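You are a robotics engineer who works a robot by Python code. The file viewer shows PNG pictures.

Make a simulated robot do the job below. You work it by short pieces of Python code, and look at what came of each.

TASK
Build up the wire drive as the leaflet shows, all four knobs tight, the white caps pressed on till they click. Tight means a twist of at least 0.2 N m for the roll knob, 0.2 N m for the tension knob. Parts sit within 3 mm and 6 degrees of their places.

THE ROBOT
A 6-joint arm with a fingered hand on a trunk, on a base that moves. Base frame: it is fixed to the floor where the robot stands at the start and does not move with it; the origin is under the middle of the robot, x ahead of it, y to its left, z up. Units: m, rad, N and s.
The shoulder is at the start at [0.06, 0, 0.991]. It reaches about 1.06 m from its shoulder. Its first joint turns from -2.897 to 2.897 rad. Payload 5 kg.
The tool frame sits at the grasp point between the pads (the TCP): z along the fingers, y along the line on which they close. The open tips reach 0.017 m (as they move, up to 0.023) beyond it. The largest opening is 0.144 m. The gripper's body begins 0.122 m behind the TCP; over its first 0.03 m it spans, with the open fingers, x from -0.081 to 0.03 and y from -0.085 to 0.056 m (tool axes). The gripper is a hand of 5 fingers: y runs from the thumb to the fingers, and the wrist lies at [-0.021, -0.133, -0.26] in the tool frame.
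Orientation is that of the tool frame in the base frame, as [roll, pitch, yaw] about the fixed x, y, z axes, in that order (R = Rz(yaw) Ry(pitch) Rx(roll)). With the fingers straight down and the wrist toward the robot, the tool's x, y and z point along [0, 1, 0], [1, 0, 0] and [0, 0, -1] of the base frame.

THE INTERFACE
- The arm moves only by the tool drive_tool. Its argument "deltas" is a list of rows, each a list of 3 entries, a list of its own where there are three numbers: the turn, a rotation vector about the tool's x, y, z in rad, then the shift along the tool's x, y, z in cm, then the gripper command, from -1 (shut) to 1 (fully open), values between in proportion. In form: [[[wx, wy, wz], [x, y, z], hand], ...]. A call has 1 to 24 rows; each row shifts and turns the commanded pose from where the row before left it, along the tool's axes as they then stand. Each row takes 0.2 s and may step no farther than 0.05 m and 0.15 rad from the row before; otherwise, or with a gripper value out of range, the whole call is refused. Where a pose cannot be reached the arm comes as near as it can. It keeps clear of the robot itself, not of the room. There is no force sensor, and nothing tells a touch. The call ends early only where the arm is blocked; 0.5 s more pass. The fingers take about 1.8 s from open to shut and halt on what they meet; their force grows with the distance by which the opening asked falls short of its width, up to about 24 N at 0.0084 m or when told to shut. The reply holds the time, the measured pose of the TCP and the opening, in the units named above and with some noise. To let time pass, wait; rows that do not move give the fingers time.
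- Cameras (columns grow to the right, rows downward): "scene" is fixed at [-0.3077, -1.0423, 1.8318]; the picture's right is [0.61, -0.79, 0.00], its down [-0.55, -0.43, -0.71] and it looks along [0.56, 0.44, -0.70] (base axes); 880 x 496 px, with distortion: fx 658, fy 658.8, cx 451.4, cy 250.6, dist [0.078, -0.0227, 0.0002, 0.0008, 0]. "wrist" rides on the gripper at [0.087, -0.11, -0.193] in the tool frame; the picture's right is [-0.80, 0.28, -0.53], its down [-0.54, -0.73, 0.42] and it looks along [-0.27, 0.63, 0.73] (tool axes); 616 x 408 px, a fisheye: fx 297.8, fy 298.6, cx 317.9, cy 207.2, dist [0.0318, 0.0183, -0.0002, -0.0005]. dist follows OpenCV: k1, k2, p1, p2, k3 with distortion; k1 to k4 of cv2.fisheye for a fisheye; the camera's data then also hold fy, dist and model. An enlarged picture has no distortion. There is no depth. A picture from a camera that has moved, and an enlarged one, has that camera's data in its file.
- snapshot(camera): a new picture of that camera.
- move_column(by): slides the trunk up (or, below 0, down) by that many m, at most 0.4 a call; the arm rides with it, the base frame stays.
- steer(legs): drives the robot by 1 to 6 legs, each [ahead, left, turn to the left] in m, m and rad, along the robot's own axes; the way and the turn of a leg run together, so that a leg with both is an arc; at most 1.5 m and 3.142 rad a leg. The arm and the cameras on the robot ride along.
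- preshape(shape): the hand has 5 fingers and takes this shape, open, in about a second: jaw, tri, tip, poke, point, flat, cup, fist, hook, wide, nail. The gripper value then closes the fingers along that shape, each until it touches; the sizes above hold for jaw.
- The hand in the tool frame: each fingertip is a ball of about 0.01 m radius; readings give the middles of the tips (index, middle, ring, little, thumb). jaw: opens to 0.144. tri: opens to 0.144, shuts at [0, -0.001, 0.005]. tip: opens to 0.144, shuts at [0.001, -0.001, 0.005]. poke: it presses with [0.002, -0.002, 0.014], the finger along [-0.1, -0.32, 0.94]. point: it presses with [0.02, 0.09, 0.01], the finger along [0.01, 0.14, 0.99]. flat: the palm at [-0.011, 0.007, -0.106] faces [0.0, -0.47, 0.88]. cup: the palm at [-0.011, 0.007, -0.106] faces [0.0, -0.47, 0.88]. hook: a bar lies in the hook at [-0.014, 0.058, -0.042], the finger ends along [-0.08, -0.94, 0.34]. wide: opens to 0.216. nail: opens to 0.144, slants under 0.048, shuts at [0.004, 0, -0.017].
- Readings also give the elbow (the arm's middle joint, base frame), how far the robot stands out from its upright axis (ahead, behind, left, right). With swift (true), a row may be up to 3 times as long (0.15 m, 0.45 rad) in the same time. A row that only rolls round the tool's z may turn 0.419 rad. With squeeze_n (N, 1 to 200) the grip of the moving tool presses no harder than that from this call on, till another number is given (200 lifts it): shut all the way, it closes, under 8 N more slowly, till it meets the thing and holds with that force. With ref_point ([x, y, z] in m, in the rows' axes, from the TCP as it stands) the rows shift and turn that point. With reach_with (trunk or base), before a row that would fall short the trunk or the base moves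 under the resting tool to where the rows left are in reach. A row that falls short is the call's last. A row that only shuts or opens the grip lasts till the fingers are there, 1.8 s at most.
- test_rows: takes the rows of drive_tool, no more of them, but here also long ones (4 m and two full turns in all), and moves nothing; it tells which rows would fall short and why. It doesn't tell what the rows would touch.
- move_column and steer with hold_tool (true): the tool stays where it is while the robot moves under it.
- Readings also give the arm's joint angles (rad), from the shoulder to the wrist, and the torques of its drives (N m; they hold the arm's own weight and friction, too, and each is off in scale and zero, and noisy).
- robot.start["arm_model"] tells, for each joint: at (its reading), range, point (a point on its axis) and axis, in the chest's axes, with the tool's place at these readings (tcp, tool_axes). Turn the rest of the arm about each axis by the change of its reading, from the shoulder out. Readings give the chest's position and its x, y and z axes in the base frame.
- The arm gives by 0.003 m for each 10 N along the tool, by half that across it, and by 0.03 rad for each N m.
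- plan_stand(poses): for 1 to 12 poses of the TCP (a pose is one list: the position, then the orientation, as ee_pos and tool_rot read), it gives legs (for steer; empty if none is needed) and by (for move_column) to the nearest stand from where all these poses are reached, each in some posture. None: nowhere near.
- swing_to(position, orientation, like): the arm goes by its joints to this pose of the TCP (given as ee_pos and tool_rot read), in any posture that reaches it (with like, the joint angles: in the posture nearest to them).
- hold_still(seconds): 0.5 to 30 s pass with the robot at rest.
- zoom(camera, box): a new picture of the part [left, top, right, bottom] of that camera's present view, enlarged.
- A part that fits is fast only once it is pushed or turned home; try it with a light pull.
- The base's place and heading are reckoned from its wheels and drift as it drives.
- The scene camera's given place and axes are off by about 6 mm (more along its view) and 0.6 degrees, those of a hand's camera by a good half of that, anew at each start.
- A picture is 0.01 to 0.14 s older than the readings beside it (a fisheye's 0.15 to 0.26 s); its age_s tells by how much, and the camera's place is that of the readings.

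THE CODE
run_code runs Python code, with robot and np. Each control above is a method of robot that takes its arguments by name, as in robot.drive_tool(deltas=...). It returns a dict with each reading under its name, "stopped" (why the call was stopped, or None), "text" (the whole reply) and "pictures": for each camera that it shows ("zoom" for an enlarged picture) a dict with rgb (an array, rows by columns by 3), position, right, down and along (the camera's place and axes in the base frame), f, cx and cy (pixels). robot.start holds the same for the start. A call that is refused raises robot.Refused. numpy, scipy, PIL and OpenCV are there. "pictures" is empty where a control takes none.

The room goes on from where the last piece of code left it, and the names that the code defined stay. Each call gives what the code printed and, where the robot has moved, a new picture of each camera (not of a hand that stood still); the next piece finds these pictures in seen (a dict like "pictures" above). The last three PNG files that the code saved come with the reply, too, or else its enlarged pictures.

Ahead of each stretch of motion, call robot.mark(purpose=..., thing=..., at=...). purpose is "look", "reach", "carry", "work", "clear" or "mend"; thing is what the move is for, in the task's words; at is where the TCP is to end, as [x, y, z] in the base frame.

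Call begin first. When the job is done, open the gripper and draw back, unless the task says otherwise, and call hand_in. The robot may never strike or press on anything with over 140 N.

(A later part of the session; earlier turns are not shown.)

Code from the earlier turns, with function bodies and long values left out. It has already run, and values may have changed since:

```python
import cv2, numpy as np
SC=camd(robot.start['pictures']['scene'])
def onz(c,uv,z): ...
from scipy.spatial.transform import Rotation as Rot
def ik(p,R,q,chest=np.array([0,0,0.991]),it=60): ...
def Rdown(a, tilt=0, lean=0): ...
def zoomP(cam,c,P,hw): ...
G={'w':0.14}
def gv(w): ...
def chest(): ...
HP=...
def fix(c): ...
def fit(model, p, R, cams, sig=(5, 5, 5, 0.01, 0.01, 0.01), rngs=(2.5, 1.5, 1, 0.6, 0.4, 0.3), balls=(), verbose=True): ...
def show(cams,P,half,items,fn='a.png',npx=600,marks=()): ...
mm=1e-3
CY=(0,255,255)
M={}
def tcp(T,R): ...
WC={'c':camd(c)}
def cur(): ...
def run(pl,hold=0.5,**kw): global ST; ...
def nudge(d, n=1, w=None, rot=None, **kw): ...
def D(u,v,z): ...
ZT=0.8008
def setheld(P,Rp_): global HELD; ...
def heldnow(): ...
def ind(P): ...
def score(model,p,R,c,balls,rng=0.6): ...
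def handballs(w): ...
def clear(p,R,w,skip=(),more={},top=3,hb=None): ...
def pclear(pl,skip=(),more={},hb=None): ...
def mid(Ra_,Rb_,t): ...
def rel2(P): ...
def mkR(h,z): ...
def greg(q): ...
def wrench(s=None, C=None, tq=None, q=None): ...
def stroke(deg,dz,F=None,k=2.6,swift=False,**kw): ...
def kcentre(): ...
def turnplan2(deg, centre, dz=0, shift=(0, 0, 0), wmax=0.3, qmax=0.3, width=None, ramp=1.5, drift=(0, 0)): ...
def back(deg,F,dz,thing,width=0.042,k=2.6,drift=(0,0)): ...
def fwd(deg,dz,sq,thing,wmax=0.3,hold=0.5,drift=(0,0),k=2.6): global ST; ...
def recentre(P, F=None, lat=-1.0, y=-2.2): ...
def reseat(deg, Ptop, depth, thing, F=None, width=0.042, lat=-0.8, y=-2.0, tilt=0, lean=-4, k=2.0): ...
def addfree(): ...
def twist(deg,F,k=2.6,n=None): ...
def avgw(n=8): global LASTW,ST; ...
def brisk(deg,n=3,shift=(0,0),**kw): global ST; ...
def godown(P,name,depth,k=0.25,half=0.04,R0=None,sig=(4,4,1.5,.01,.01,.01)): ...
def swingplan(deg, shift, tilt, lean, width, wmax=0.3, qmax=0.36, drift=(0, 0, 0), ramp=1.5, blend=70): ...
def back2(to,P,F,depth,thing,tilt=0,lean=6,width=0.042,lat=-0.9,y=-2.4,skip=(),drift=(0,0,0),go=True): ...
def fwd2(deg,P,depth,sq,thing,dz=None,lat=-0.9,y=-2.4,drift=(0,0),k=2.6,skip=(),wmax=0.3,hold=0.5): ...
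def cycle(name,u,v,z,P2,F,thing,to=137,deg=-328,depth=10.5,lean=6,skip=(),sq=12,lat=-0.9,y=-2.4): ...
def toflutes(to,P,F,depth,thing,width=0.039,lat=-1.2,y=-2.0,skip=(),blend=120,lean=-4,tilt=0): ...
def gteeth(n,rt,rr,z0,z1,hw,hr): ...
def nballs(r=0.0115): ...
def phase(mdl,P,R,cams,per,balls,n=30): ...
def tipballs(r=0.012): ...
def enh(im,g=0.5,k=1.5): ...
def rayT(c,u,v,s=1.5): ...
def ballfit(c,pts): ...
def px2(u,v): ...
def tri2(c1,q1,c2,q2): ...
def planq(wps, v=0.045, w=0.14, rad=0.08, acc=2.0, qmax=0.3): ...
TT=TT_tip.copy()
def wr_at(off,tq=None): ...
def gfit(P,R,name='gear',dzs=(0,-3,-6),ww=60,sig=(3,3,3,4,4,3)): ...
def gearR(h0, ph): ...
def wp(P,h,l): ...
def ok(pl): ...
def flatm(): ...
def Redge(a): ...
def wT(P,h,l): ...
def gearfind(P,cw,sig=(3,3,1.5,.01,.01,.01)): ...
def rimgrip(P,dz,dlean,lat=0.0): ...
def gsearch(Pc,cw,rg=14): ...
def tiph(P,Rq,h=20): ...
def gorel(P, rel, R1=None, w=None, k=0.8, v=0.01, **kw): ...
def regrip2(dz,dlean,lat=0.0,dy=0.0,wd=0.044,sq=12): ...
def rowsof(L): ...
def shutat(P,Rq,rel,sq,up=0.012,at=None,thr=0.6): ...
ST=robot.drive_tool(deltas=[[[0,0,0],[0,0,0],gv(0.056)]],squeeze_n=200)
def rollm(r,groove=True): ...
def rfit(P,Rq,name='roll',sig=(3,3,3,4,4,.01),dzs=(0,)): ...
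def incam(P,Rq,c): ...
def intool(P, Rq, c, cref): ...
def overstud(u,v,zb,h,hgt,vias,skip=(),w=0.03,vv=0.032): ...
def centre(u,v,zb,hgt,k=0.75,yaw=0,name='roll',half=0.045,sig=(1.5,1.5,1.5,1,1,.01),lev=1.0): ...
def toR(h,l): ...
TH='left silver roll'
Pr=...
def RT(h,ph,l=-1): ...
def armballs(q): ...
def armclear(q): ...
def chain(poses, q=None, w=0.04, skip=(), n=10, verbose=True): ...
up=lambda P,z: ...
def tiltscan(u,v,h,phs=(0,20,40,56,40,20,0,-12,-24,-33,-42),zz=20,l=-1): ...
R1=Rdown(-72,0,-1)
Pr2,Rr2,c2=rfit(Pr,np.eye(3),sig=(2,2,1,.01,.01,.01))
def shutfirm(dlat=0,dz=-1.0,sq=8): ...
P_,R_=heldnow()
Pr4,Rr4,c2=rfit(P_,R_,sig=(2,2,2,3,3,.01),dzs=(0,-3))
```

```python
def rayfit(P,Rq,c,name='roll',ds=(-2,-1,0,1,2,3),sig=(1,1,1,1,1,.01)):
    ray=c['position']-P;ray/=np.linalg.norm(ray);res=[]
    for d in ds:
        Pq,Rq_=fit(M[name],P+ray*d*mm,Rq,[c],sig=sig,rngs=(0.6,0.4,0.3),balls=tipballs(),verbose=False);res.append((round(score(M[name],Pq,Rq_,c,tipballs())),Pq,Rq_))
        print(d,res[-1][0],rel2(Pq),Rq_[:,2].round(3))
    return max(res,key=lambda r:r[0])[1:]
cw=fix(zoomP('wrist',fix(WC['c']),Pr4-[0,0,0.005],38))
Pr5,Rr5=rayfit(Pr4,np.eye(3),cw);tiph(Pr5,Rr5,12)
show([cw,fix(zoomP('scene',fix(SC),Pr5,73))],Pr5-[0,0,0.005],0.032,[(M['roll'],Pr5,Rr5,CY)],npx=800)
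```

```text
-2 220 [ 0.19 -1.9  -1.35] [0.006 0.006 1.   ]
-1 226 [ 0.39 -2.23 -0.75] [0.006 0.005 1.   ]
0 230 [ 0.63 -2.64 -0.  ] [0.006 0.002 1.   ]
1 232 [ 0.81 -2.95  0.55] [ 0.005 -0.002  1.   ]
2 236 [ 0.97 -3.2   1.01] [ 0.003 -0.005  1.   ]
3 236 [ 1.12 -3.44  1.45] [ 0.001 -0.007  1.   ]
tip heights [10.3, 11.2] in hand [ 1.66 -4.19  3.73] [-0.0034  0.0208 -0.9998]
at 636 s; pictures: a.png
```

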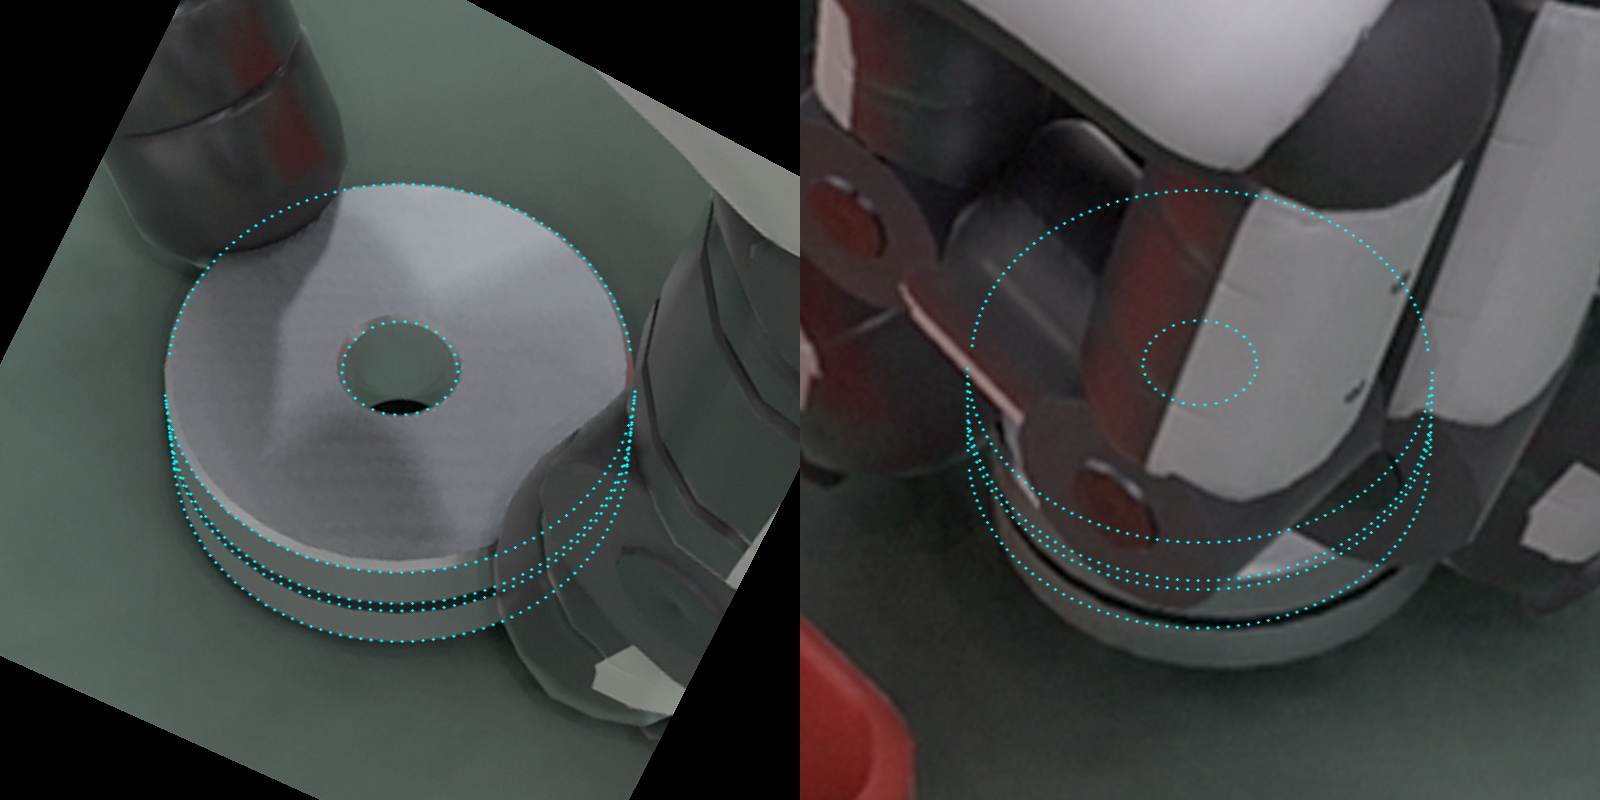

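```python
setheld(Pr5-[0,0,0.0004],np.eye(3));p,R=cur();T0=p+R@TT;print('pinch height',(T0[2]-ZT)*1000)
HF=-62;QF=D(475,85,0)
def wq(P,z,h,ph): R_=RT(h,ph);return (tcp(up(P,z),R_),R_,None)
wps=[wq(D(375,118,0),19,-70,0),wq(D(420,108,0),23,-66,10),wq(D(455,95,0),28,-63,34),wq(QF,29,HF,57)]
pl=planq(wps,v=0.018,w=0.10,rad=0.03,acc=3);pclear(pl,hb=lambda w_:handballs(0.03))
cp,cR=chest();q=np.array(ST['joint angles'])
for p_,R_ in zip(pl['P'],pl['R']): q,_,_=ik(cR.T@(p_-cp),cR.T@R_,q,np.zeros(3))
print(armclear(q),clear(pl['P'][-1],pl['R'][-1],0.03,hb=handballs,top=4))
if ok(pl):
    robot.mark(purpose='mend',thing=TH,at=list(map(float,pl['P'][-1])));run(pl);wrench()
    P_,R_=heldnow();Pq,Rq,c2=rfit(P_,R_,sig=(2,2,2,3,3,3));cs=fix(zoomP('scene',fix(SC),Pq,73));show([c2,cs],Pq,0.05,[(M['roll'],Pq,Rq,CY)],npx=700)
```

```text
pinch height 16.337520670125173
least clearance [((6.2, 'tnail', 'table'), 0), ((6.3, 'tnail', 'table'), 0), ((6.5, 'tnail', 'table'), 1)]
(68, 'leaf') [(20.4, 'idx', 'table'), (31.5, 'cam', 'leaf'), (46.7, 'thumb', 'tray'), (48.3, 'idx', 'brown2')]
rows 17 ikerr 0.0000 maxdq 0.09 sv 0.080 q4 1.80..2.16 q [ 0.22  0.59  0.    1.8  -1.65  1.59  0.7 ] leaf ('cam', np.float64(0.033))
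every row is in reach
t 640.6 p [ 0.3621 -0.7072  0.8321] hd -61.7 zaxis [-0.7359 -0.4028 -0.5442] w 0.0002 idx [0.0016 0.0066 0.0053] thumb [ 0.0001 -0.0087  0.0041] stopped None
 err mm [-1.9 -1.6 -0.9] rot [-0.0004  0.0002 -0.0088] ee-cam [-0.7 -0.4  1.6] tq [-0.18, -29.45, -0.36, -11.16, -2.38, 0.93, 0.14]
F uvz [ 0.3 -0.   0.2] twist -0.01 +- 0.07 res [ 0.2 -0.4 -0.2  0.2 -0.1 -0.1]
[31] [ 0.3574 -0.7055  0.8319] rel [ 0.33 -2.79  3.04] axis [0.7429 0.3818 0.5498]
tip heights [9.8, 10.6] in hand [-1.69 -3.76  2.86] [-0.0066  0.0219 -0.9997]
at 641 s; pictures: scene, wrist, a.png
```

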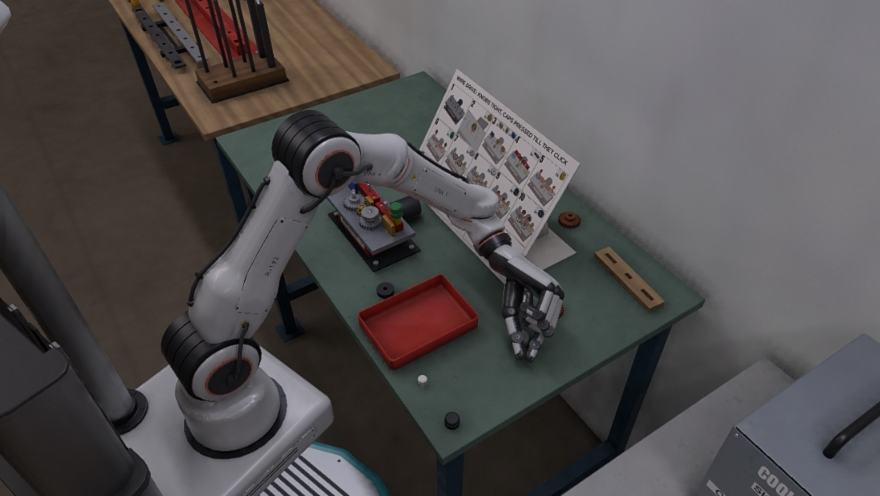

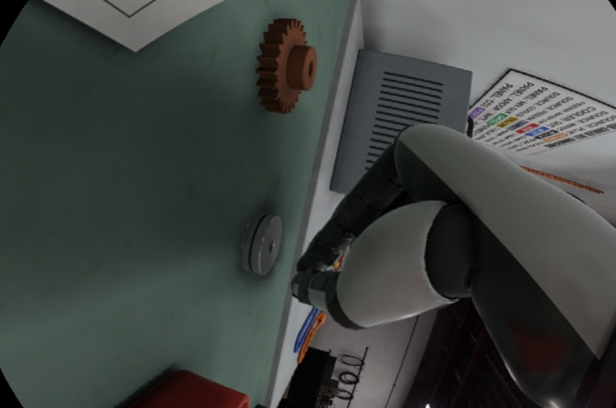

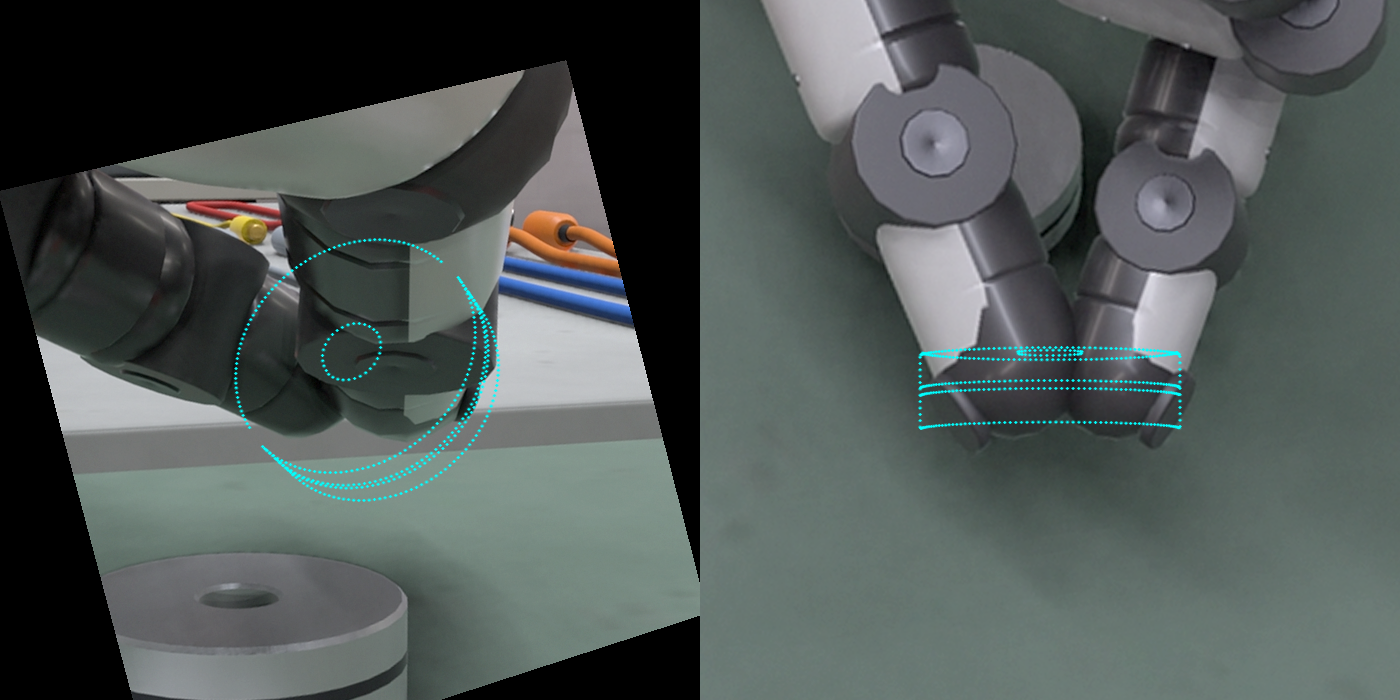

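```python
c0=fix(WC['c']);P0=np.array(onz(c0,(268,243),ZT+0.0125)).ravel()[:3];print(P0,ind(P0))
cw=fix(zoomP('wrist',c0,P0-[0,0,0.005],45));cs=fix(zoomP('scene',fix(SC),P0,73))
best=[]
for d in (-8,-4,0,4,8):
    ray=c0['position']-P0;ray/=np.linalg.norm(ray)
    Pq,Rq=fit(M['roll'],P0+ray*d*mm,np.eye(3),[cw],sig=(4,4,4,.5,.5,.01),rngs=(2.5,1.5,1,0.6,0.4,0.3),balls=tipballs(),verbose=False);best.append((score(M['roll'],Pq,Rq,cw,tipballs()),Pq,Rq));print(d,round(best[-1][0]),Pq,ind(Pq))
_,Pr,Rr=max(best,key=lambda r:r[0])
show([cw,cs],Pr-[0,0,0.005],0.04,[(M['roll'],Pr,Rr,CY)],npx=800)
for h in (-62,-58,-54,-50):
    Rt=RT(h,57);pt=tcp(up(Pr,9),Rt);print(h,clear(pt,Rt,0.045,hb=handballs,top=4))
```

```text
[ 0.4074 -0.6573  0.8133] [413.6652 114.3198 -55.6451]
-8 150 [ 0.401  -0.6656  0.8085] [423.5685 110.8867 -60.4783]
-4 124 [ 0.4061 -0.6579  0.8118] [414.6051 113.3312 -57.0984]
0 122 [ 0.4072 -0.6563  0.8125] [412.7382 113.8438 -56.4069]
4 109 [ 0.409  -0.6532  0.8139] [409.2584 114.5343 -55.0532]
8 100 [ 0.4102 -0.6513  0.8148] [407.043  115.1514 -54.1482]
Traceback (most recent call last):
  File "code281", line 8, in <module>
    show([cw,cs],Pr-[0,0,0.005],0.04,[(M['roll'],Pr,Rr,CY)],npx=800)
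    ~~~~^^^^^^^^^^^^^^^^^^^^^^^^^^^^^^^^^^^^^^^^^^^^^^^^^^^^^^^^^^^^
  File "code18", line 75, in show
    def show(cams,P,half,items,fn='a.png',npx=600,marks=()): Image.fromarray(np.hstack([view(c,P,half,items,npx,marks=marks) for c in cams])).save(fn)
                                                                                        ~~~~^^^^^^^^^^^^^^^^^^^^^^^^^^^^^^^^
  File "code18", line 68, in view
    v=lookcam(c,P,half,npx);im=rend([c],v,1.0);im=(255*(im/255.)**0.75*gain/1.35).clip(0,255).astype(np.uint8)
                               ~~~~^^^^^^^^^^^
  File "code8", line 8, in rend
    G=(v['position']+ray(v,np.stack([U,V],-1).reshape(-1,2))).reshape(n,n,3)
                     ~~~^^^^^^^^^^^^^^^^^^^^^^^^^^^^^^^^^^^^
TypeError: 'numpy.ndarray' object is not callable
at 641 s; pictures: 1571_zoom.png, 1572_zoom.png
```

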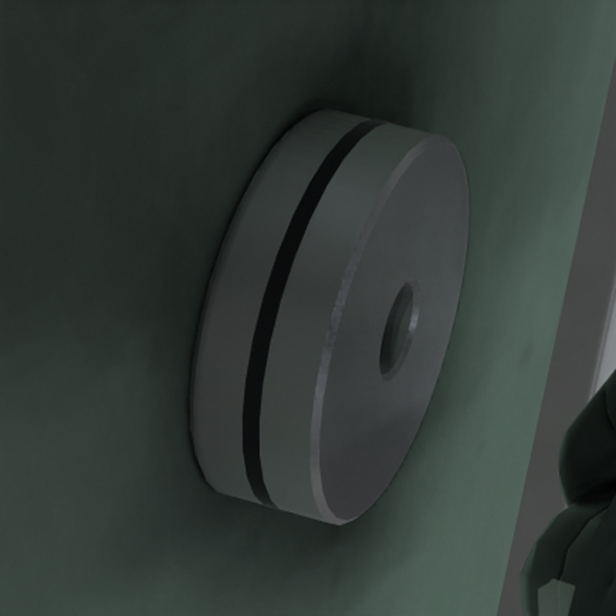

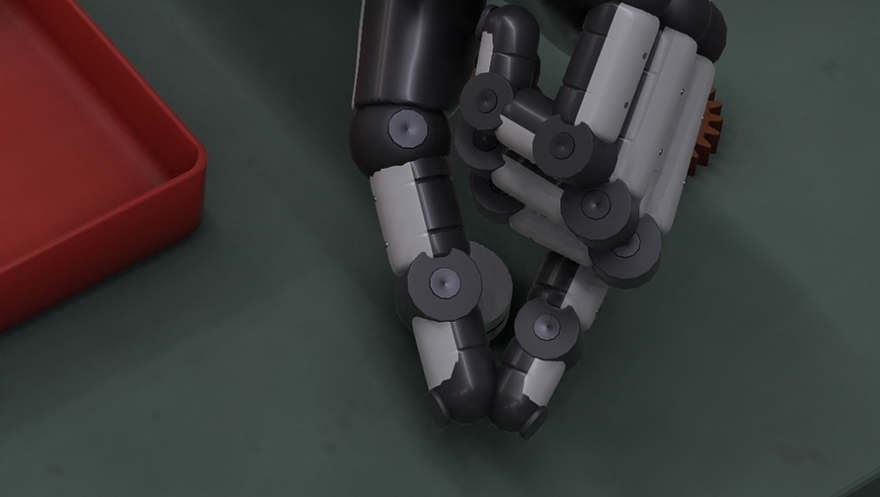

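```python
import linecache,re,ast
def restore(name):
    for k in sorted([k for k in linecache.cache if k.startswith('code')],key=lambda s:-int(s[4:])):
        src=''.join(linecache.cache[k][2])
        if re.search(r'^def %s\('%name,src,re.M):
            for nd in ast.parse(src).body:
                if isinstance(nd,ast.FunctionDef) and nd.name==name:
                    exec(compile(ast.Module([nd],[]),k,'exec'),globals());print('restored',name,k);return
restore('ray')
defs=set()
for k in linecache.cache:
    if k.startswith('code'): defs|=set(re.findall(r'^def (\w+)\(',''.join(linecache.cache[k][2]),re.M))
print([d for d in defs if not callable(globals().get(d))])
best=[]
dv=c0['position']-P0;dv/=np.linalg.norm(dv)
for d in (-30,-25,-20,-15,-10):
    Pq,Rq=fit(M['roll'],P0+dv*d*mm,np.eye(3),[cw],sig=(4,4,4,.5,.5,.01),rngs=(2.5,1.5,1,0.6,0.4,0.3),balls=tipballs(),verbose=False);best.append((score(M['roll'],Pq,Rq,cw,tipballs()),Pq,Rq));print(d,round(best[-1][0]),Pq,ind(Pq))
_,Pr,Rr=max(best,key=lambda r:r[0])
show([cw,cs],Pr-[0,0,0.005],0.04,[(M['roll'],Pr,Rr,CY)],npx=800)
```

```text
restored ray code2
['g', 'best', 'zb']
-30 104 [ 0.3945 -0.6783  0.807 ] [437.6771 108.6512 -61.9312]
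-25 144 [ 0.3977 -0.6721  0.8099] [430.7575 109.7775 -59.0529]
-20 294 [ 0.4007 -0.6662  0.8128] [424.2039 110.7186 -56.0992]
-15 296 [ 0.4007 -0.6661  0.8129] [424.065  110.7514 -56.0532]
-10 298 [ 0.4008 -0.6659  0.8129] [423.893  110.791  -55.9975]
at 641 s; pictures: a.png
```

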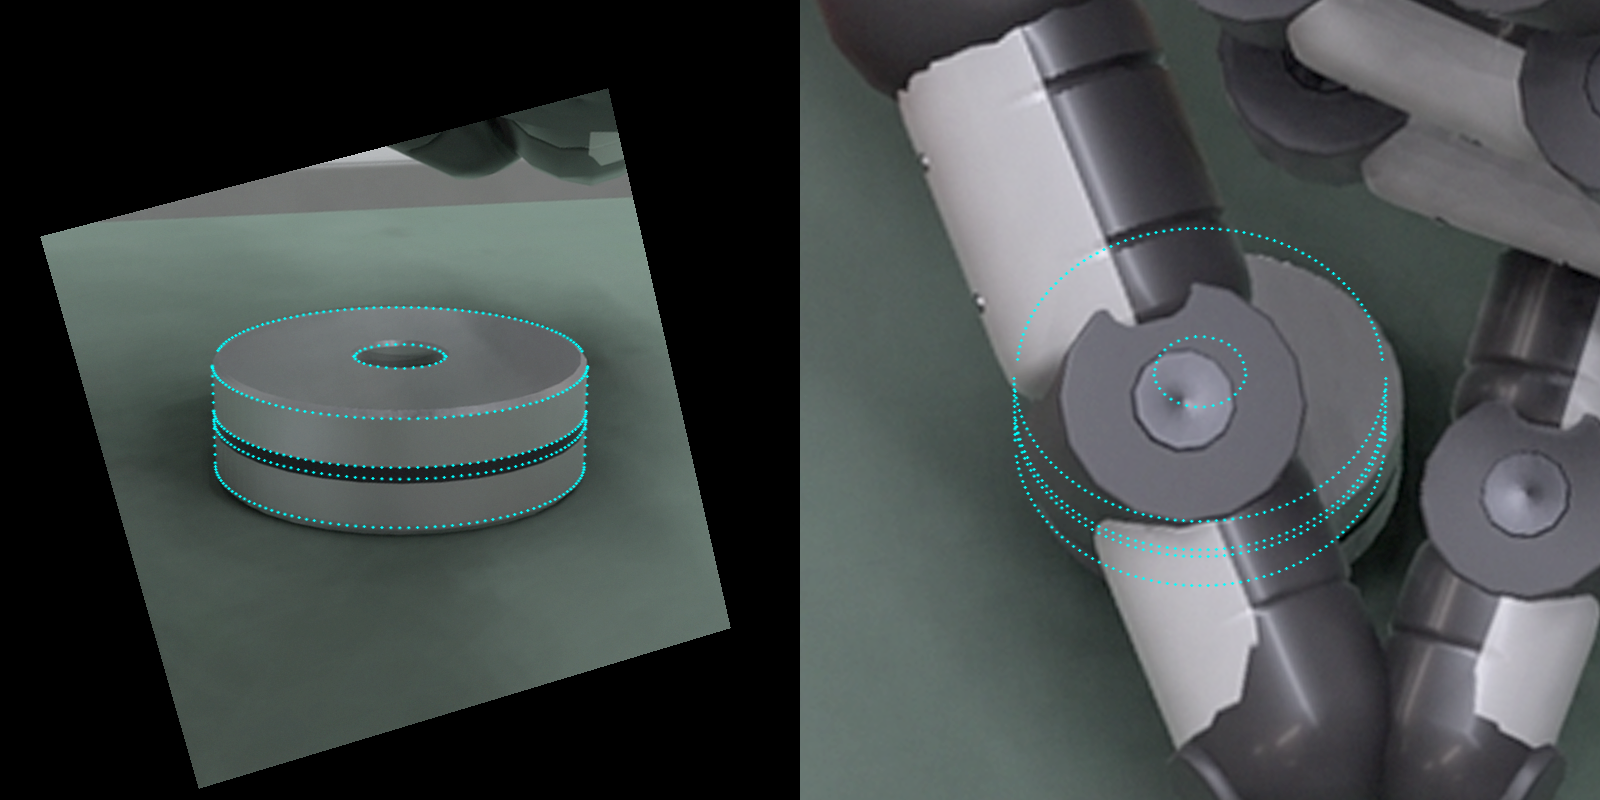

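```python
cp,cR=chest()
for ph in (50,54,57):
  for h in (-58,-54,-50,-46,-42):
    Rt=RT(h,ph);pt=tcp(up(Pr,9),Rt);q,e,sv=ik(cR.T@(pt-cp),cR.T@Rt,np.array(ST['joint angles']),np.zeros(3))
    cam=ind(pt+Rt@np.array(HP['cam'][0]))
    print(ph,h,clear(pt,Rt,0.045,hb=handballs,top=3,skip=['table']),armclear(q),'cam',cam.round(0))
for h in (-54,-62,-70,-78,-86):
  for l in (-1,6):
    print(h,l,tiltscan(470,120,h,phs=(20,10,0,-6,-12,-18),l=l))
```

```text
50 -58 [(13.3, 'idx', 'brown2'), (20.0, 'thumb', 'tray'), (26.7, 'p1', 'leaf')] (65, 'leaf') cam [194. 156.   0.]
50 -54 [(12.6, 'idx', 'brown2'), (17.3, 'thumb', 'tray'), (30.1, 'p1', 'leaf')] (74, 'kR') cam [191. 139.   0.]
50 -50 [(12.1, 'idx', 'brown2'), (14.5, 'thumb', 'tray'), (34.5, 'p1', 'leaf')] (68, 'kR') cam [190. 123.   0.]
50 -46 [(12.1, 'idx', 'brown2'), (12.4, 'thumb', 'tray'), (39.6, 'p1', 'leaf')] (64, 'kR') cam [190. 107.   0.]
50 -42 [(10.6, 'thumb', 'tray'), (12.5, 'idx', 'brown2'), (45.3, 'p1', 'leaf')] (63, 'kR') cam [190.  91.   0.]
54 -58 [(9.6, 'idx', 'brown2'), (18.3, 'p1', 'leaf'), (20.0, 'thumb', 'tray')] (55, 'leaf') cam [191. 158. -14.]
54 -54 [(9.1, 'idx', 'brown2'), (16.9, 'thumb', 'tray'), (22.1, 'p1', 'leaf')] (65, 'kR') cam [188. 142. -14.]
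54 -50 [(9.0, 'idx', 'brown2'), (13.6, 'thumb', 'tray'), (26.9, 'p1', 'leaf')] (56, 'kR') cam [187. 125. -14.]
54 -46 [(9.1, 'idx', 'brown2'), (10.9, 'thumb', 'tray'), (32.6, 'p1', 'leaf')] (50, 'kR') cam [186. 109. -14.]
54 -42 [(8.2, 'thumb', 'tray'), (9.8, 'idx', 'brown2'), (32.3, 'wrist', 'kR')] (47, 'kR') cam [187.  92. -14.]
57 -58 [(6.9, 'idx', 'brown2'), (12.3, 'p1', 'leaf'), (20.1, 'thumb', 'tray')] (47, 'leaf') cam [189. 159. -25.]
57 -54 [(6.4, 'idx', 'brown2'), (16.2, 'p1', 'leaf'), (16.7, 'thumb', 'tray')] (58, 'leaf') cam [187. 143. -25.]
57 -50 [(6.3, 'idx', 'brown2'), (13.1, 'thumb', 'tray'), (21.4, 'p1', 'leaf')] (49, 'kR') cam [185. 126. -25.]
57 -46 [(6.8, 'idx', 'brown2'), (10.0, 'thumb', 'tray'), (26.2, 'wrist', 'kR')] (41, 'kR') cam [185. 110. -25.]
57 -42 [(6.7, 'thumb', 'tray'), (7.7, 'idx', 'brown2'), (21.8, 'wrist', 'kR')] (37, 'kR') cam [185.  93. -25.]
-54 -1 (np.float64(0.014), np.float64(2.24), np.float64(3.0), (64.0, 'idx', 'brown2'), (159, 'leaf'), array([ 0.8,  0.1,  0. ,  2.2,  1.2,  0.2, -1. ]))
-54 6 (np.float64(0.039), np.float64(2.13), np.float64(2.3), (63.8, 'idx', 'brown2'), (149, 'leaf'), array([ 0.8,  0.2,  0. ,  2.1,  0.6,  0.4, -0.5]))
-62 -1 (np.float64(0.005), np.float64(2.26), np.float64(2.7), (69.7, 'idx', 'brown2'), (145, 'leaf'), array([ 0.7,  0.1,  0. ,  2.3,  0.7,  0. , -0.3]))
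-62 6 (np.float64(0.03), np.float64(2.16), np.float64(2.0), (70.3, 'idx', 'brown2'), (138, 'leaf'), array([ 0.8,  0.2,  0. ,  2.2,  0.4,  0.3, -0.1]))
-70 -1 (np.float64(0.013), np.float64(2.28), np.float64(1.5), (72.1, 'thumb', 'tray'), (132, 'leaf'), array([ 0.7,  0.1,  0. ,  2.3, -1.3,  0.1,  1.8]))
-70 6 (np.float64(0.026), np.float64(2.19), np.float64(1.7), (61.9, 'cam', 'leaf'), (128, 'leaf'), array([ 0.7,  0.1,  0. ,  2.2, -0.1,  0.2,  0.5]))
-78 -1 (np.float64(0.029), np.float64(2.28), np.float64(1.5), (50.9, 'cam', 'leaf'), (120, 'leaf'), array([ 0.6,  0.1,  0. ,  2.3, -1.4,  0.3,  2. ]))
-78 6 (np.float64(0.03), np.float64(2.2), np.float64(1.4), (43.7, 'cam', 'leaf'), (120, 'leaf'), array([ 0.7,  0.1,  0. ,  2.2, -0.6,  0.3,  1.2]))
-86 -1 (np.float64(0.044), np.float64(2.27), np.float64(1.5), (30.9, 'cam', 'leaf'), (108, 'leaf'), array([ 0.6,  0.1,  0. ,  2.3, -1.4,  0.4,  2.1]))
-86 6 (np.float64(0.04), np.float64(2.21), np.float64(1.4), (31.2, 'cam', 'leaf'), (112, 'leaf'), array([ 0.6,  0.1,  0. ,  2.2, -0.9,  0.4,  1.6]))
at 641 s; pictures: none, as the robot has not moved
```

```python
R1=RT(-54,54);p,R=cur();T0=p+R@TT
wps=[(tcp(up(T0*0.6+Pr*0.4,31),mid(R,R1,.5)),mid(R,R1,.5),0.036),(tcp(up(Pr,28),R1),R1,0.048),(tcp(up(Pr,17),R1),R1,None)]
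pl=planq(wps,v=0.012,w=0.1,rad=0.008,acc=1.5);pclear(pl,hb=handballs,more={'r':('c',*ind(Pr)[:2],18.5,-69,-56)})
if ok(pl):
    run(pl,squeeze_n=200);wrench()
    cw=fix(zoomP('wrist',fix(WC['c']),Pr-[0,0,0.003],48))
    Pr2,Rr2=fit(M['roll'],Pr,np.eye(3),[cw],sig=(3,3,3,.5,.5,.01),rngs=(2.5,1.5,1,0.6,0.4,0.3),balls=tipballs());print(rel2(Pr2));tiph(Pr2,Rr2,12)
    cs=fix(zoomP('scene',fix(SC),Pr2,73));show([cw,cs],Pr2-[0,0,0.003],0.045,[(M['roll'],Pr2,Rr2,CY)],npx=800)
```

```text
least clearance [((6.4, 'thumb', 'r'), 7), ((7.1, 'thumb', 'r'), 7), ((7.8, 'thumb', 'r'), 6)]
rows 8 ikerr 0.0000 maxdq 0.02 sv 0.122 q4 1.80..1.82 q [ 0.12  0.58  0.    1.82 -1.63  1.49  0.77] leaf ('p1', np.float64(0.028))
every row is in reach
t 643.2 p [ 0.4063 -0.6629  0.8222] hd -52.6 zaxis [-0.6396 -0.4954 -0.5878] w 0.0479 idx [0.     0.0347 0.0058] thumb [-0.0004 -0.0368  0.0038] stopped None
 err mm [2.1 1.8 1. ] rot [0.0009 0.0005 0.0099] ee-cam [-1.4 -0.9  0.3] tq [0.05, -29.24, -0.61, -11.05, -2.33, 0.92, 0.18]
F uvz [-0.2 -0.3  0.8] twist 0.03 +- 0.06 res [ 0.1 -0.8  0.4  0.1 -0.2  0.1]
fit [ 0.4012 -0.6651  0.8138] d mm [0.37 0.81 0.83] deg [ 0.02 -0.06  0.  ] inl [0.68]
[-1.96 -0.35 -5.06]
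tip heights [17.4, 18.2] in hand [ 3.64 -1.39  9.36] [-0.8096  0.009  -0.587 ]
at 643 s; pictures: scene, wrist, a.png
```

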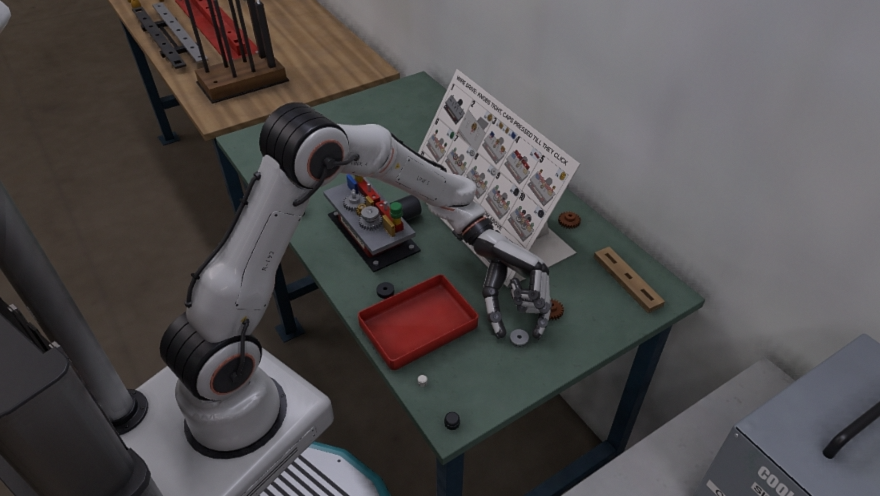

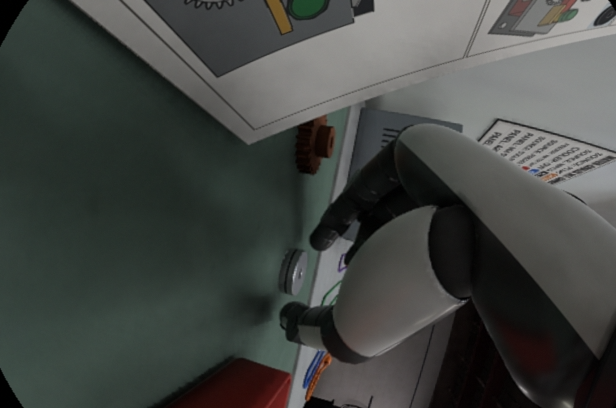

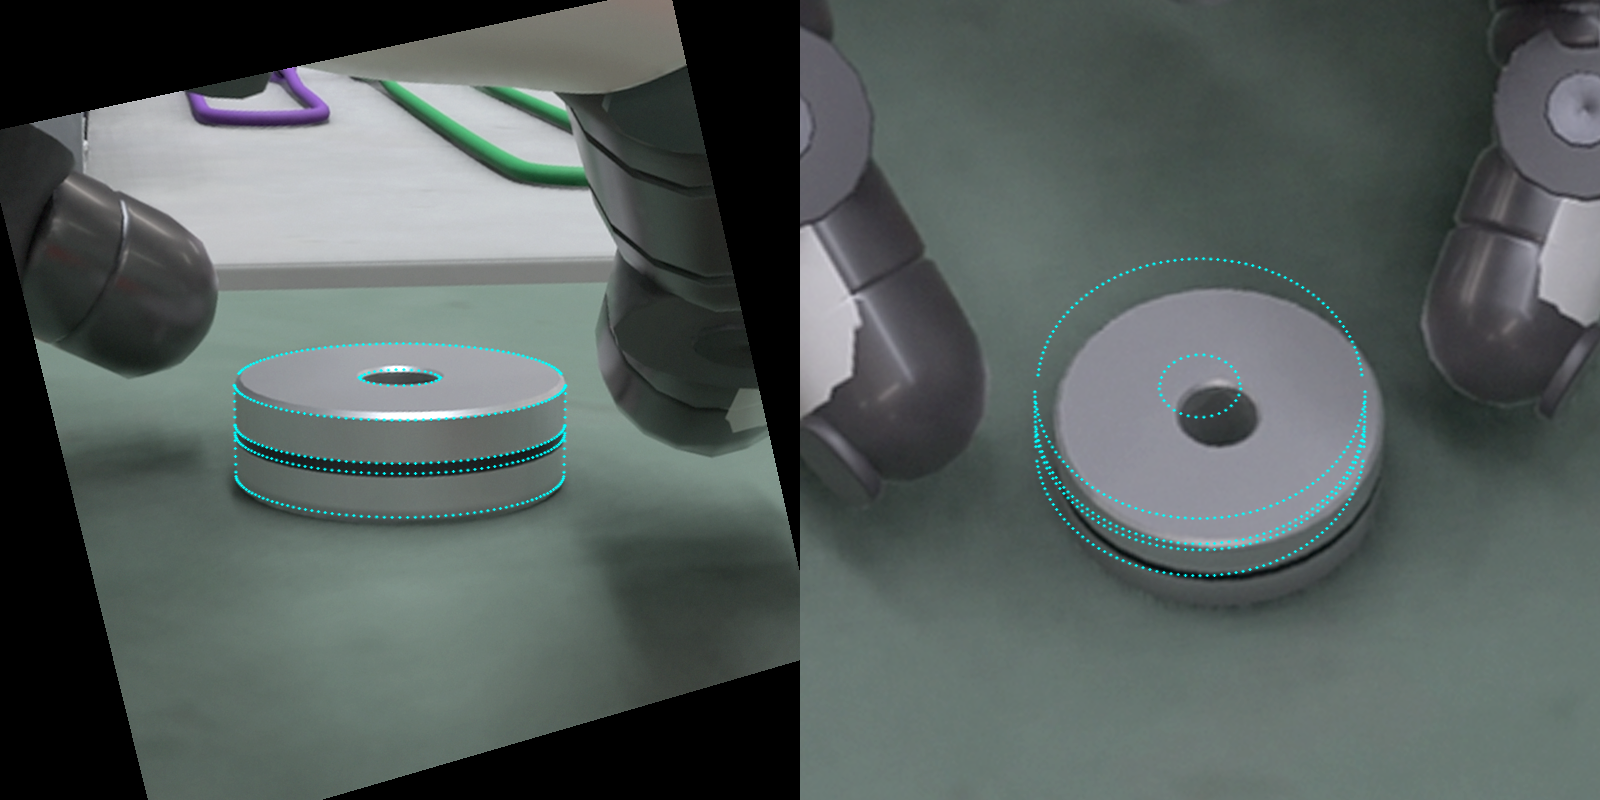

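```python
gorel(Pr2,(-0.4,-1.2,3.6),RT(-53,54),w=0.042,k=0.9);wrench()
def tfit(P,Rq,sig=(2,2,2,.5,.5,.01),half=0.045,ww=48):
    global cw,cs
    cw=fix(zoomP('wrist',fix(WC['c']),P-Rq[:,2]*0.004,ww))
    P_,R_=fit(M['roll'],P,Rq,[cw],sig=sig,rngs=(2.5,1.5,1,0.6,0.4,0.3),balls=tipballs());print('rel',rel2(P_),'axis',R_[:,2].round(3));tiph(P_,R_,12)
    cs=fix(zoomP('scene',fix(SC),P_,73));show([cw,cs],P_-R_[:,2]*0.004,half,[(M['roll'],P_,R_,CY)],npx=800);return P_,R_
Pr3,Rr3=tfit(Pr2,np.eye(3))
```

```text
t 644.5 p [ 0.4054 -0.6652  0.8135] hd -52.7 zaxis [-0.6414 -0.4941 -0.5869] w 0.0422 idx [-0.0003  0.0317  0.0054] thumb [-0.0006 -0.0328  0.0056] stopped None
 err mm [-0.3 -0.9 -0. ] rot [ 0.0019  0.0028 -0.0086] ee-cam [-2.4  0.6  0.4] tq [0.17, -28.57, -0.3, -10.73, -1.87, 1.0, 0.24]
F uvz [-0.   0.1  2.2] twist 0.10 +- 0.06 res [ 0.4 -0.7 -0.8  0.6 -0.3 -0.4]
fit [ 0.4011 -0.6646  0.8138] d mm [-0.07  0.48  0.  ] deg [ 0.06 -0.03 -0.  ] inl [0.61]
rel [ 0.44 -2.08  3.64] axis [-0.    -0.001  1.   ]
tip heights [9.1, 8.7] in hand [-2.   -3.05  2.3 ] [-0.8102  0.0076 -0.5861]
at 644 s; pictures: scene, wrist, a.png
```

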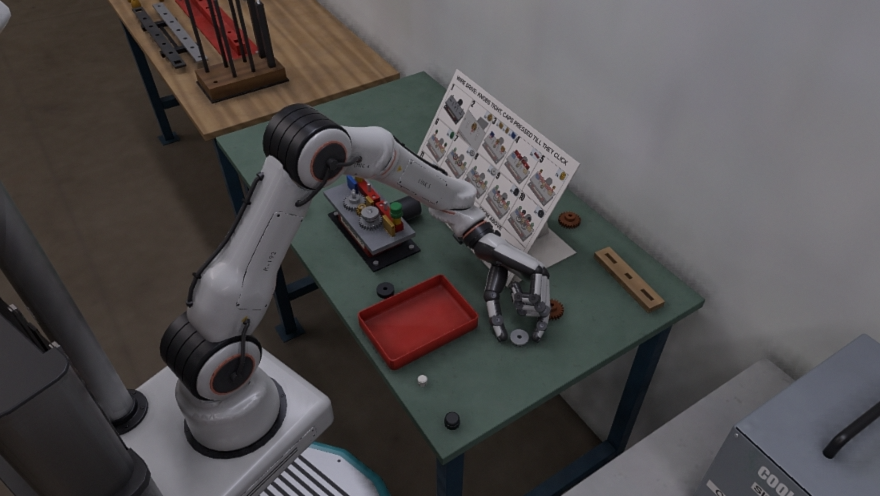

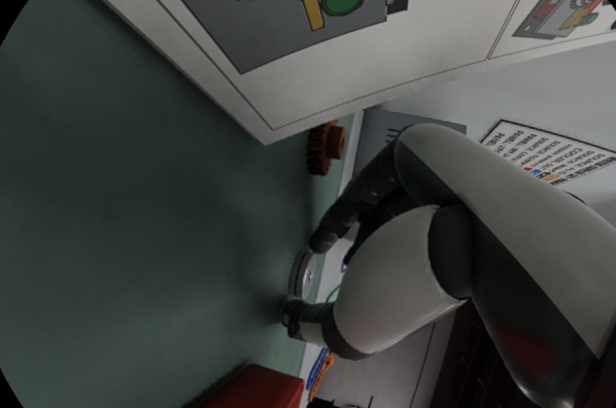

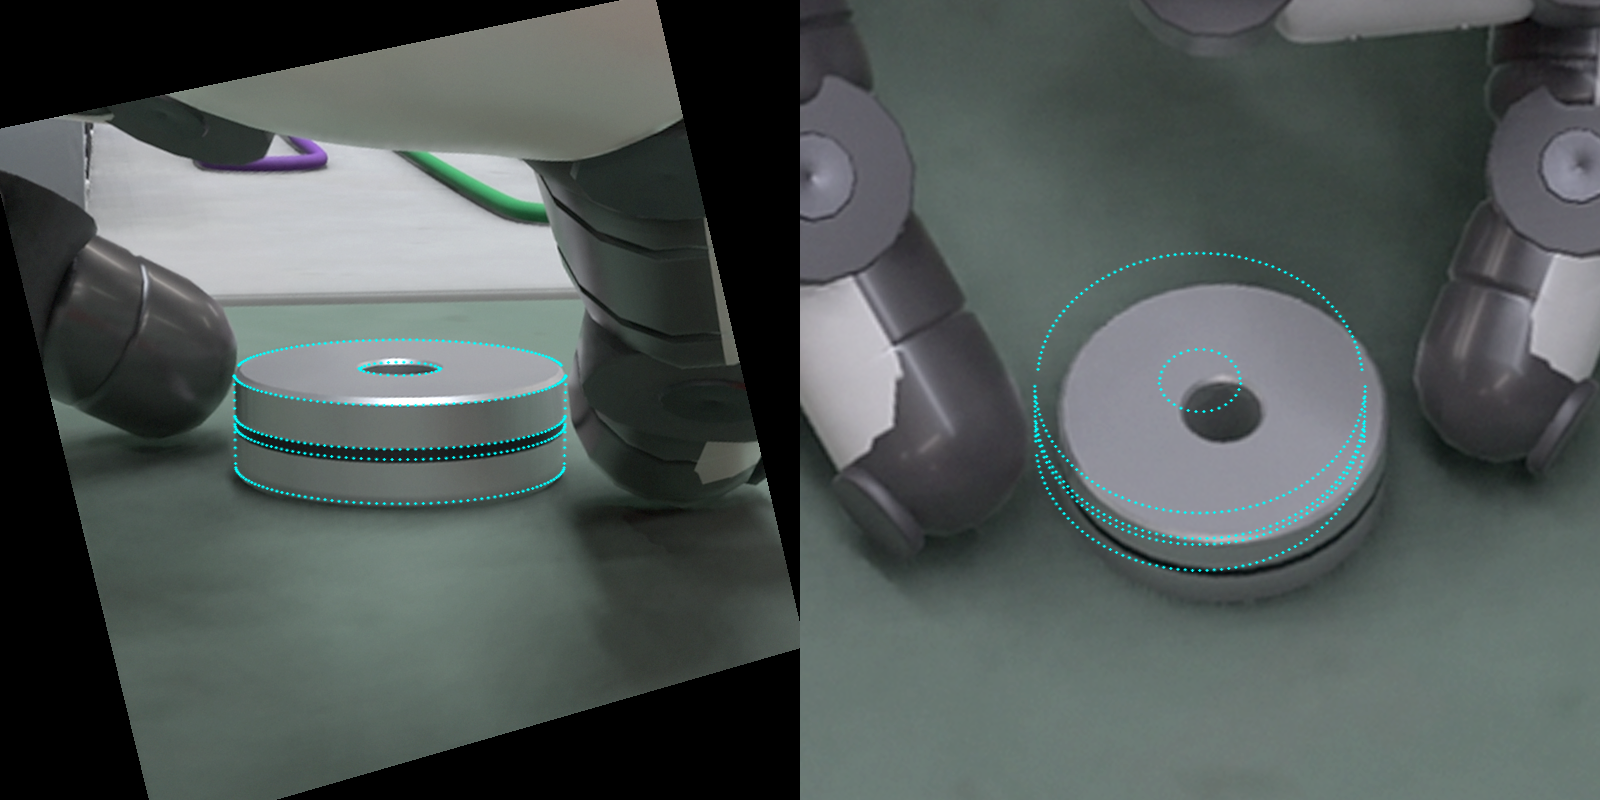

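```python
shutfirm(-0.4,-1.2);wrench();setheld(Pr3,np.eye(3))
nudge([0,0,0.008],3);wrench()
P_,R_=heldnow();Pr4,Rr4=tfit(P_,R_,sig=(2,2,2,3,3,.01))
```

```text
t 645.8 p [ 0.4051 -0.6644  0.8133] hd -52.7 zaxis [-0.6402 -0.4946 -0.5878] w 0.0312 idx [0.0002 0.0252 0.0061] thumb [-0.002  -0.0287  0.0042] stopped None
 err mm [0.  1.1 0.9] rot [-0.0019 -0.0028 -0.001 ] ee-cam [-1.8  0.3 -0.2] tq [-0.25, -26.89, -0.36, -10.0, -1.58, 0.81, 0.2]
F uvz [0.4 0.7 4.1] twist -0.11 +- 0.06 res [ 0.2  0.5 -0.8  0.3 -0.  -0.3]
t 647.4 p [ 0.4035 -0.6644  0.8185] hd -52.7 zaxis [-0.641  -0.4938 -0.5876] w 0.0299 idx [0.0002 0.0252 0.0061] thumb [-0.0008 -0.0283  0.0038] stopped None
 err mm [-1.6  0.  -2.8] rot [0.002  0.0017 0.0006] ee-cam [-0.8 -1.1  1.4] tq [-0.12, -29.53, -0.41, -11.44, -2.5, 1.06, 0.13]
F uvz [ 0.1 -0.2 -0.7] twist 0.03 +- 0.06 res [-0.  -0.1  0.1 -0.  -0.   0. ]
fit [ 0.3988 -0.6627  0.8186] d mm [-0.69  1.86 -0.44] deg [-2.59 -0.65  0.  ] inl [0.44]
rel [ 0.75 -3.14  3.48] axis [-0.01   0.043  0.999]
tip heights [7.1, 11.1] in hand [-1.69 -4.11  2.13] [-0.7977 -0.0325 -0.6022]
at 647 s; pictures: scene, wrist, a.png
```

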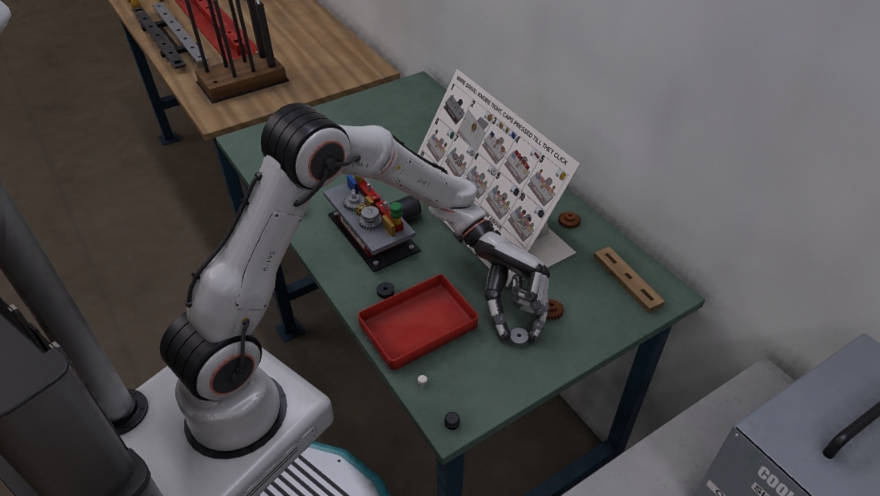

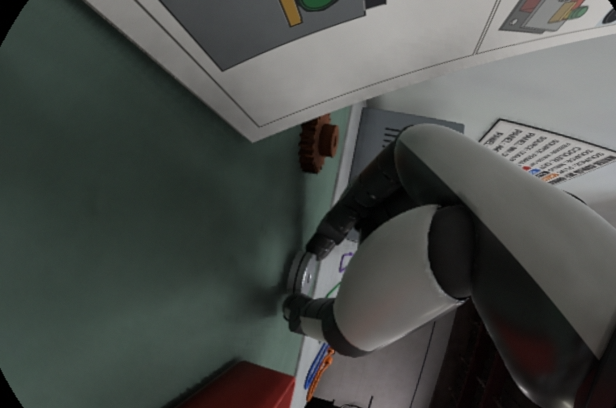

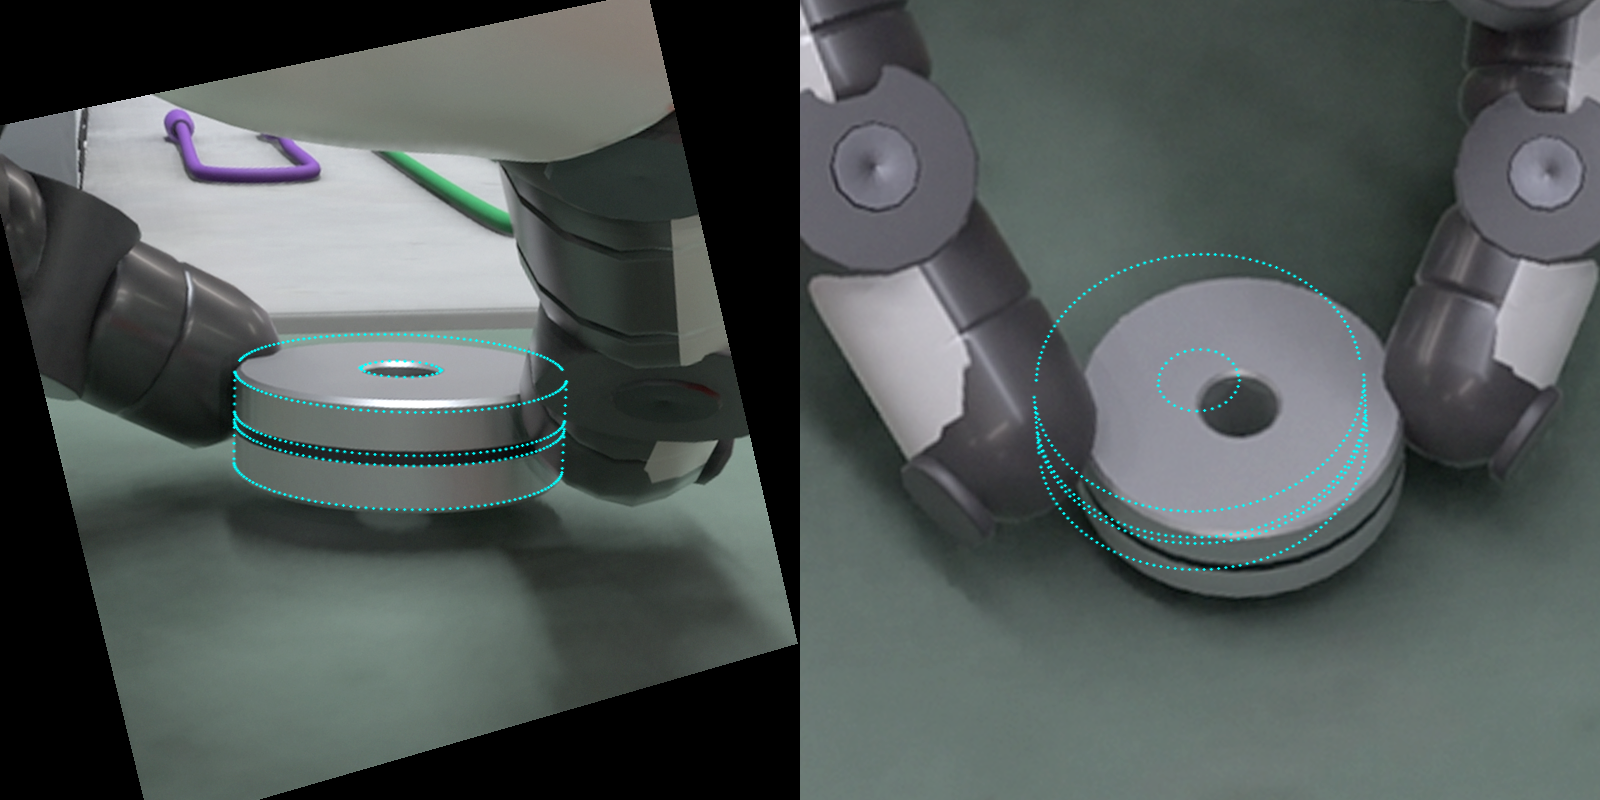

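```python
setheld(Pr4+[0.0005,-0.001,0],np.eye(3))
def RL(h,ph,lam): 
    x=Rdown(h)[:,0];return Rot.from_rotvec(x*np.radians(lam)).as_matrix()@RT(h,ph)
def wl(P,z,h,ph,lam): R_=RL(h,ph,lam);return (tcp(up(P,z),R_),R_,None)
def qpath(pl):
    cp,cR=chest();q=np.array(ST['joint angles']);Q=[q];ac=[]
    for p_,R_ in zip(pl['P'][1:],pl['R'][1:]): q,_,_=ik(cR.T@(p_-cp),cR.T@R_,q,np.zeros(3));Q.append(q);ac.append(armclear(q))
    print('joint travel',np.abs(np.diff(Q,axis=0)).sum(0).round(1),min(ac));return np.array(Q)
for uv,h,phe,lam in [((450,100),-56,-22,8),((450,100),-56,-33,8),((460,90),-62,-33,8),((470,80),-68,-33,8),((480,70),-70,-33,6)]:
    QS=D(*uv,0);wps=[wl(Pr4*0.7+QS*0.3,22,-54,42,0),wl(Pr4*0.3+QS*0.7,27,h,15,lam*0.6),wl(QS,27,h,-10,lam),wl(QS,24,h,phe,lam)]
    pl=planq(wps,v=0.012,w=0.11,rad=0.01,acc=3,qmax=0.25);print(uv,h,phe,lam);ok(pl);qpath(pl);pclear(pl,hb=lambda w_:handballs(0.03))
    Rt=RT(h,56);print('  regrip',clear(tcp(up(QS,18.5),Rt),Rt,0.045,hb=handballs,top=3))
```

```text
(450, 100) -56 -22 8
rows 18 ikerr 0.0000 maxdq 0.24 sv 0.036 q4 1.84..2.23 q [ 0.83  0.12  0.    2.23  0.75  0.34 -0.52] leaf ('p1', np.float64(0.03))
every row is in reach
joint travel [0.7 0.5 0.  0.4 2.4 1.2 1.6] (69, 'kR')
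least clearance [((5.9, 'idx', 'table'), 0), ((6.2, 'idx', 'table'), 0), ((7.2, 'idx', 'table'), 1)]
  regrip [(9.8, 'thumb', 'table'), (26.4, 'idx', 'brown2'), (27.0, 'thumb', 'tray')]
(450, 100) -56 -33 8
rows 20 ikerr 0.0000 maxdq 0.24 sv 0.037 q4 1.84..2.26 q [ 0.93  0.16  0.    2.26  1.25  0.49 -1.05] leaf ('p1', np.float64(0.03))
every row is in reach
joint travel [0.8 0.5 0.  0.4 2.9 1.3 2.2] (69, 'kR')
least clearance [((5.9, 'idx', 'table'), 0), ((6.3, 'idx', 'table'), 0), ((7.2, 'idx', 'table'), 1)]
  regrip [(9.8, 'thumb', 'table'), (26.4, 'idx', 'brown2'), (27.0, 'thumb', 'tray')]
(460, 90) -62 -33 8
rows 21 ikerr 0.0000 maxdq 0.24 sv 0.030 q4 1.84..2.32 q [ 0.94  0.11  0.    2.32  1.35  0.41 -1.04] leaf ('p1', np.float64(0.031))
every row is in reach
joint travel [0.8 0.5 0.  0.5 3.  1.4 2.2] (69, 'kR')
least clearance [((5.9, 'idx', 'table'), 0), ((6.3, 'idx', 'table'), 0), ((7.2, 'idx', 'table'), 1)]
  regrip [(9.8, 'thumb', 'table'), (24.1, 'cam', 'leaf'), (31.4, 'thumb', 'tray')]
(470, 80) -68 -33 8
rows 22 ikerr 0.0000 maxdq 0.25 sv 0.023 q4 1.84..2.37 q [ 0.93  0.07  0.    2.37  1.46  0.34 -1.03] leaf ('p1', np.float64(0.031))
every row is in reach
joint travel [0.8 0.5 0.  0.5 3.1 1.4 2.3] (69, 'kR')
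least clearance [((5.9, 'idx', 'table'), 0), ((6.3, 'idx', 'table'), 0), ((7.2, 'idx', 'table'), 1)]
  regrip [(9.8, 'thumb', 'table'), (12.2, 'cam', 'leaf'), (37.3, 'thumb', 'tray')]
(480, 70) -70 -33 6
rows 24 ikerr 0.0000 maxdq 0.24 sv 0.016 q4 1.84..2.41 q [ 0.95  0.05  0.    2.41  1.65  0.32 -1.22] leaf ('p1', np.float64(0.031))
every row is in reach
joint travel [0.8 0.6 0.  0.6 3.3 1.5 2.6] (69, 'kR')
least clearance [((5.9, 'idx', 'table'), 0), ((6.3, 'idx', 'table'), 0), ((7.2, 'idx', 'table'), 1)]
  regrip [(9.8, 'thumb', 'table'), (14.3, 'cam', 'leaf'), (41.5, 'thumb', 'tray')]
at 647 s; pictures: scene, wrist
```

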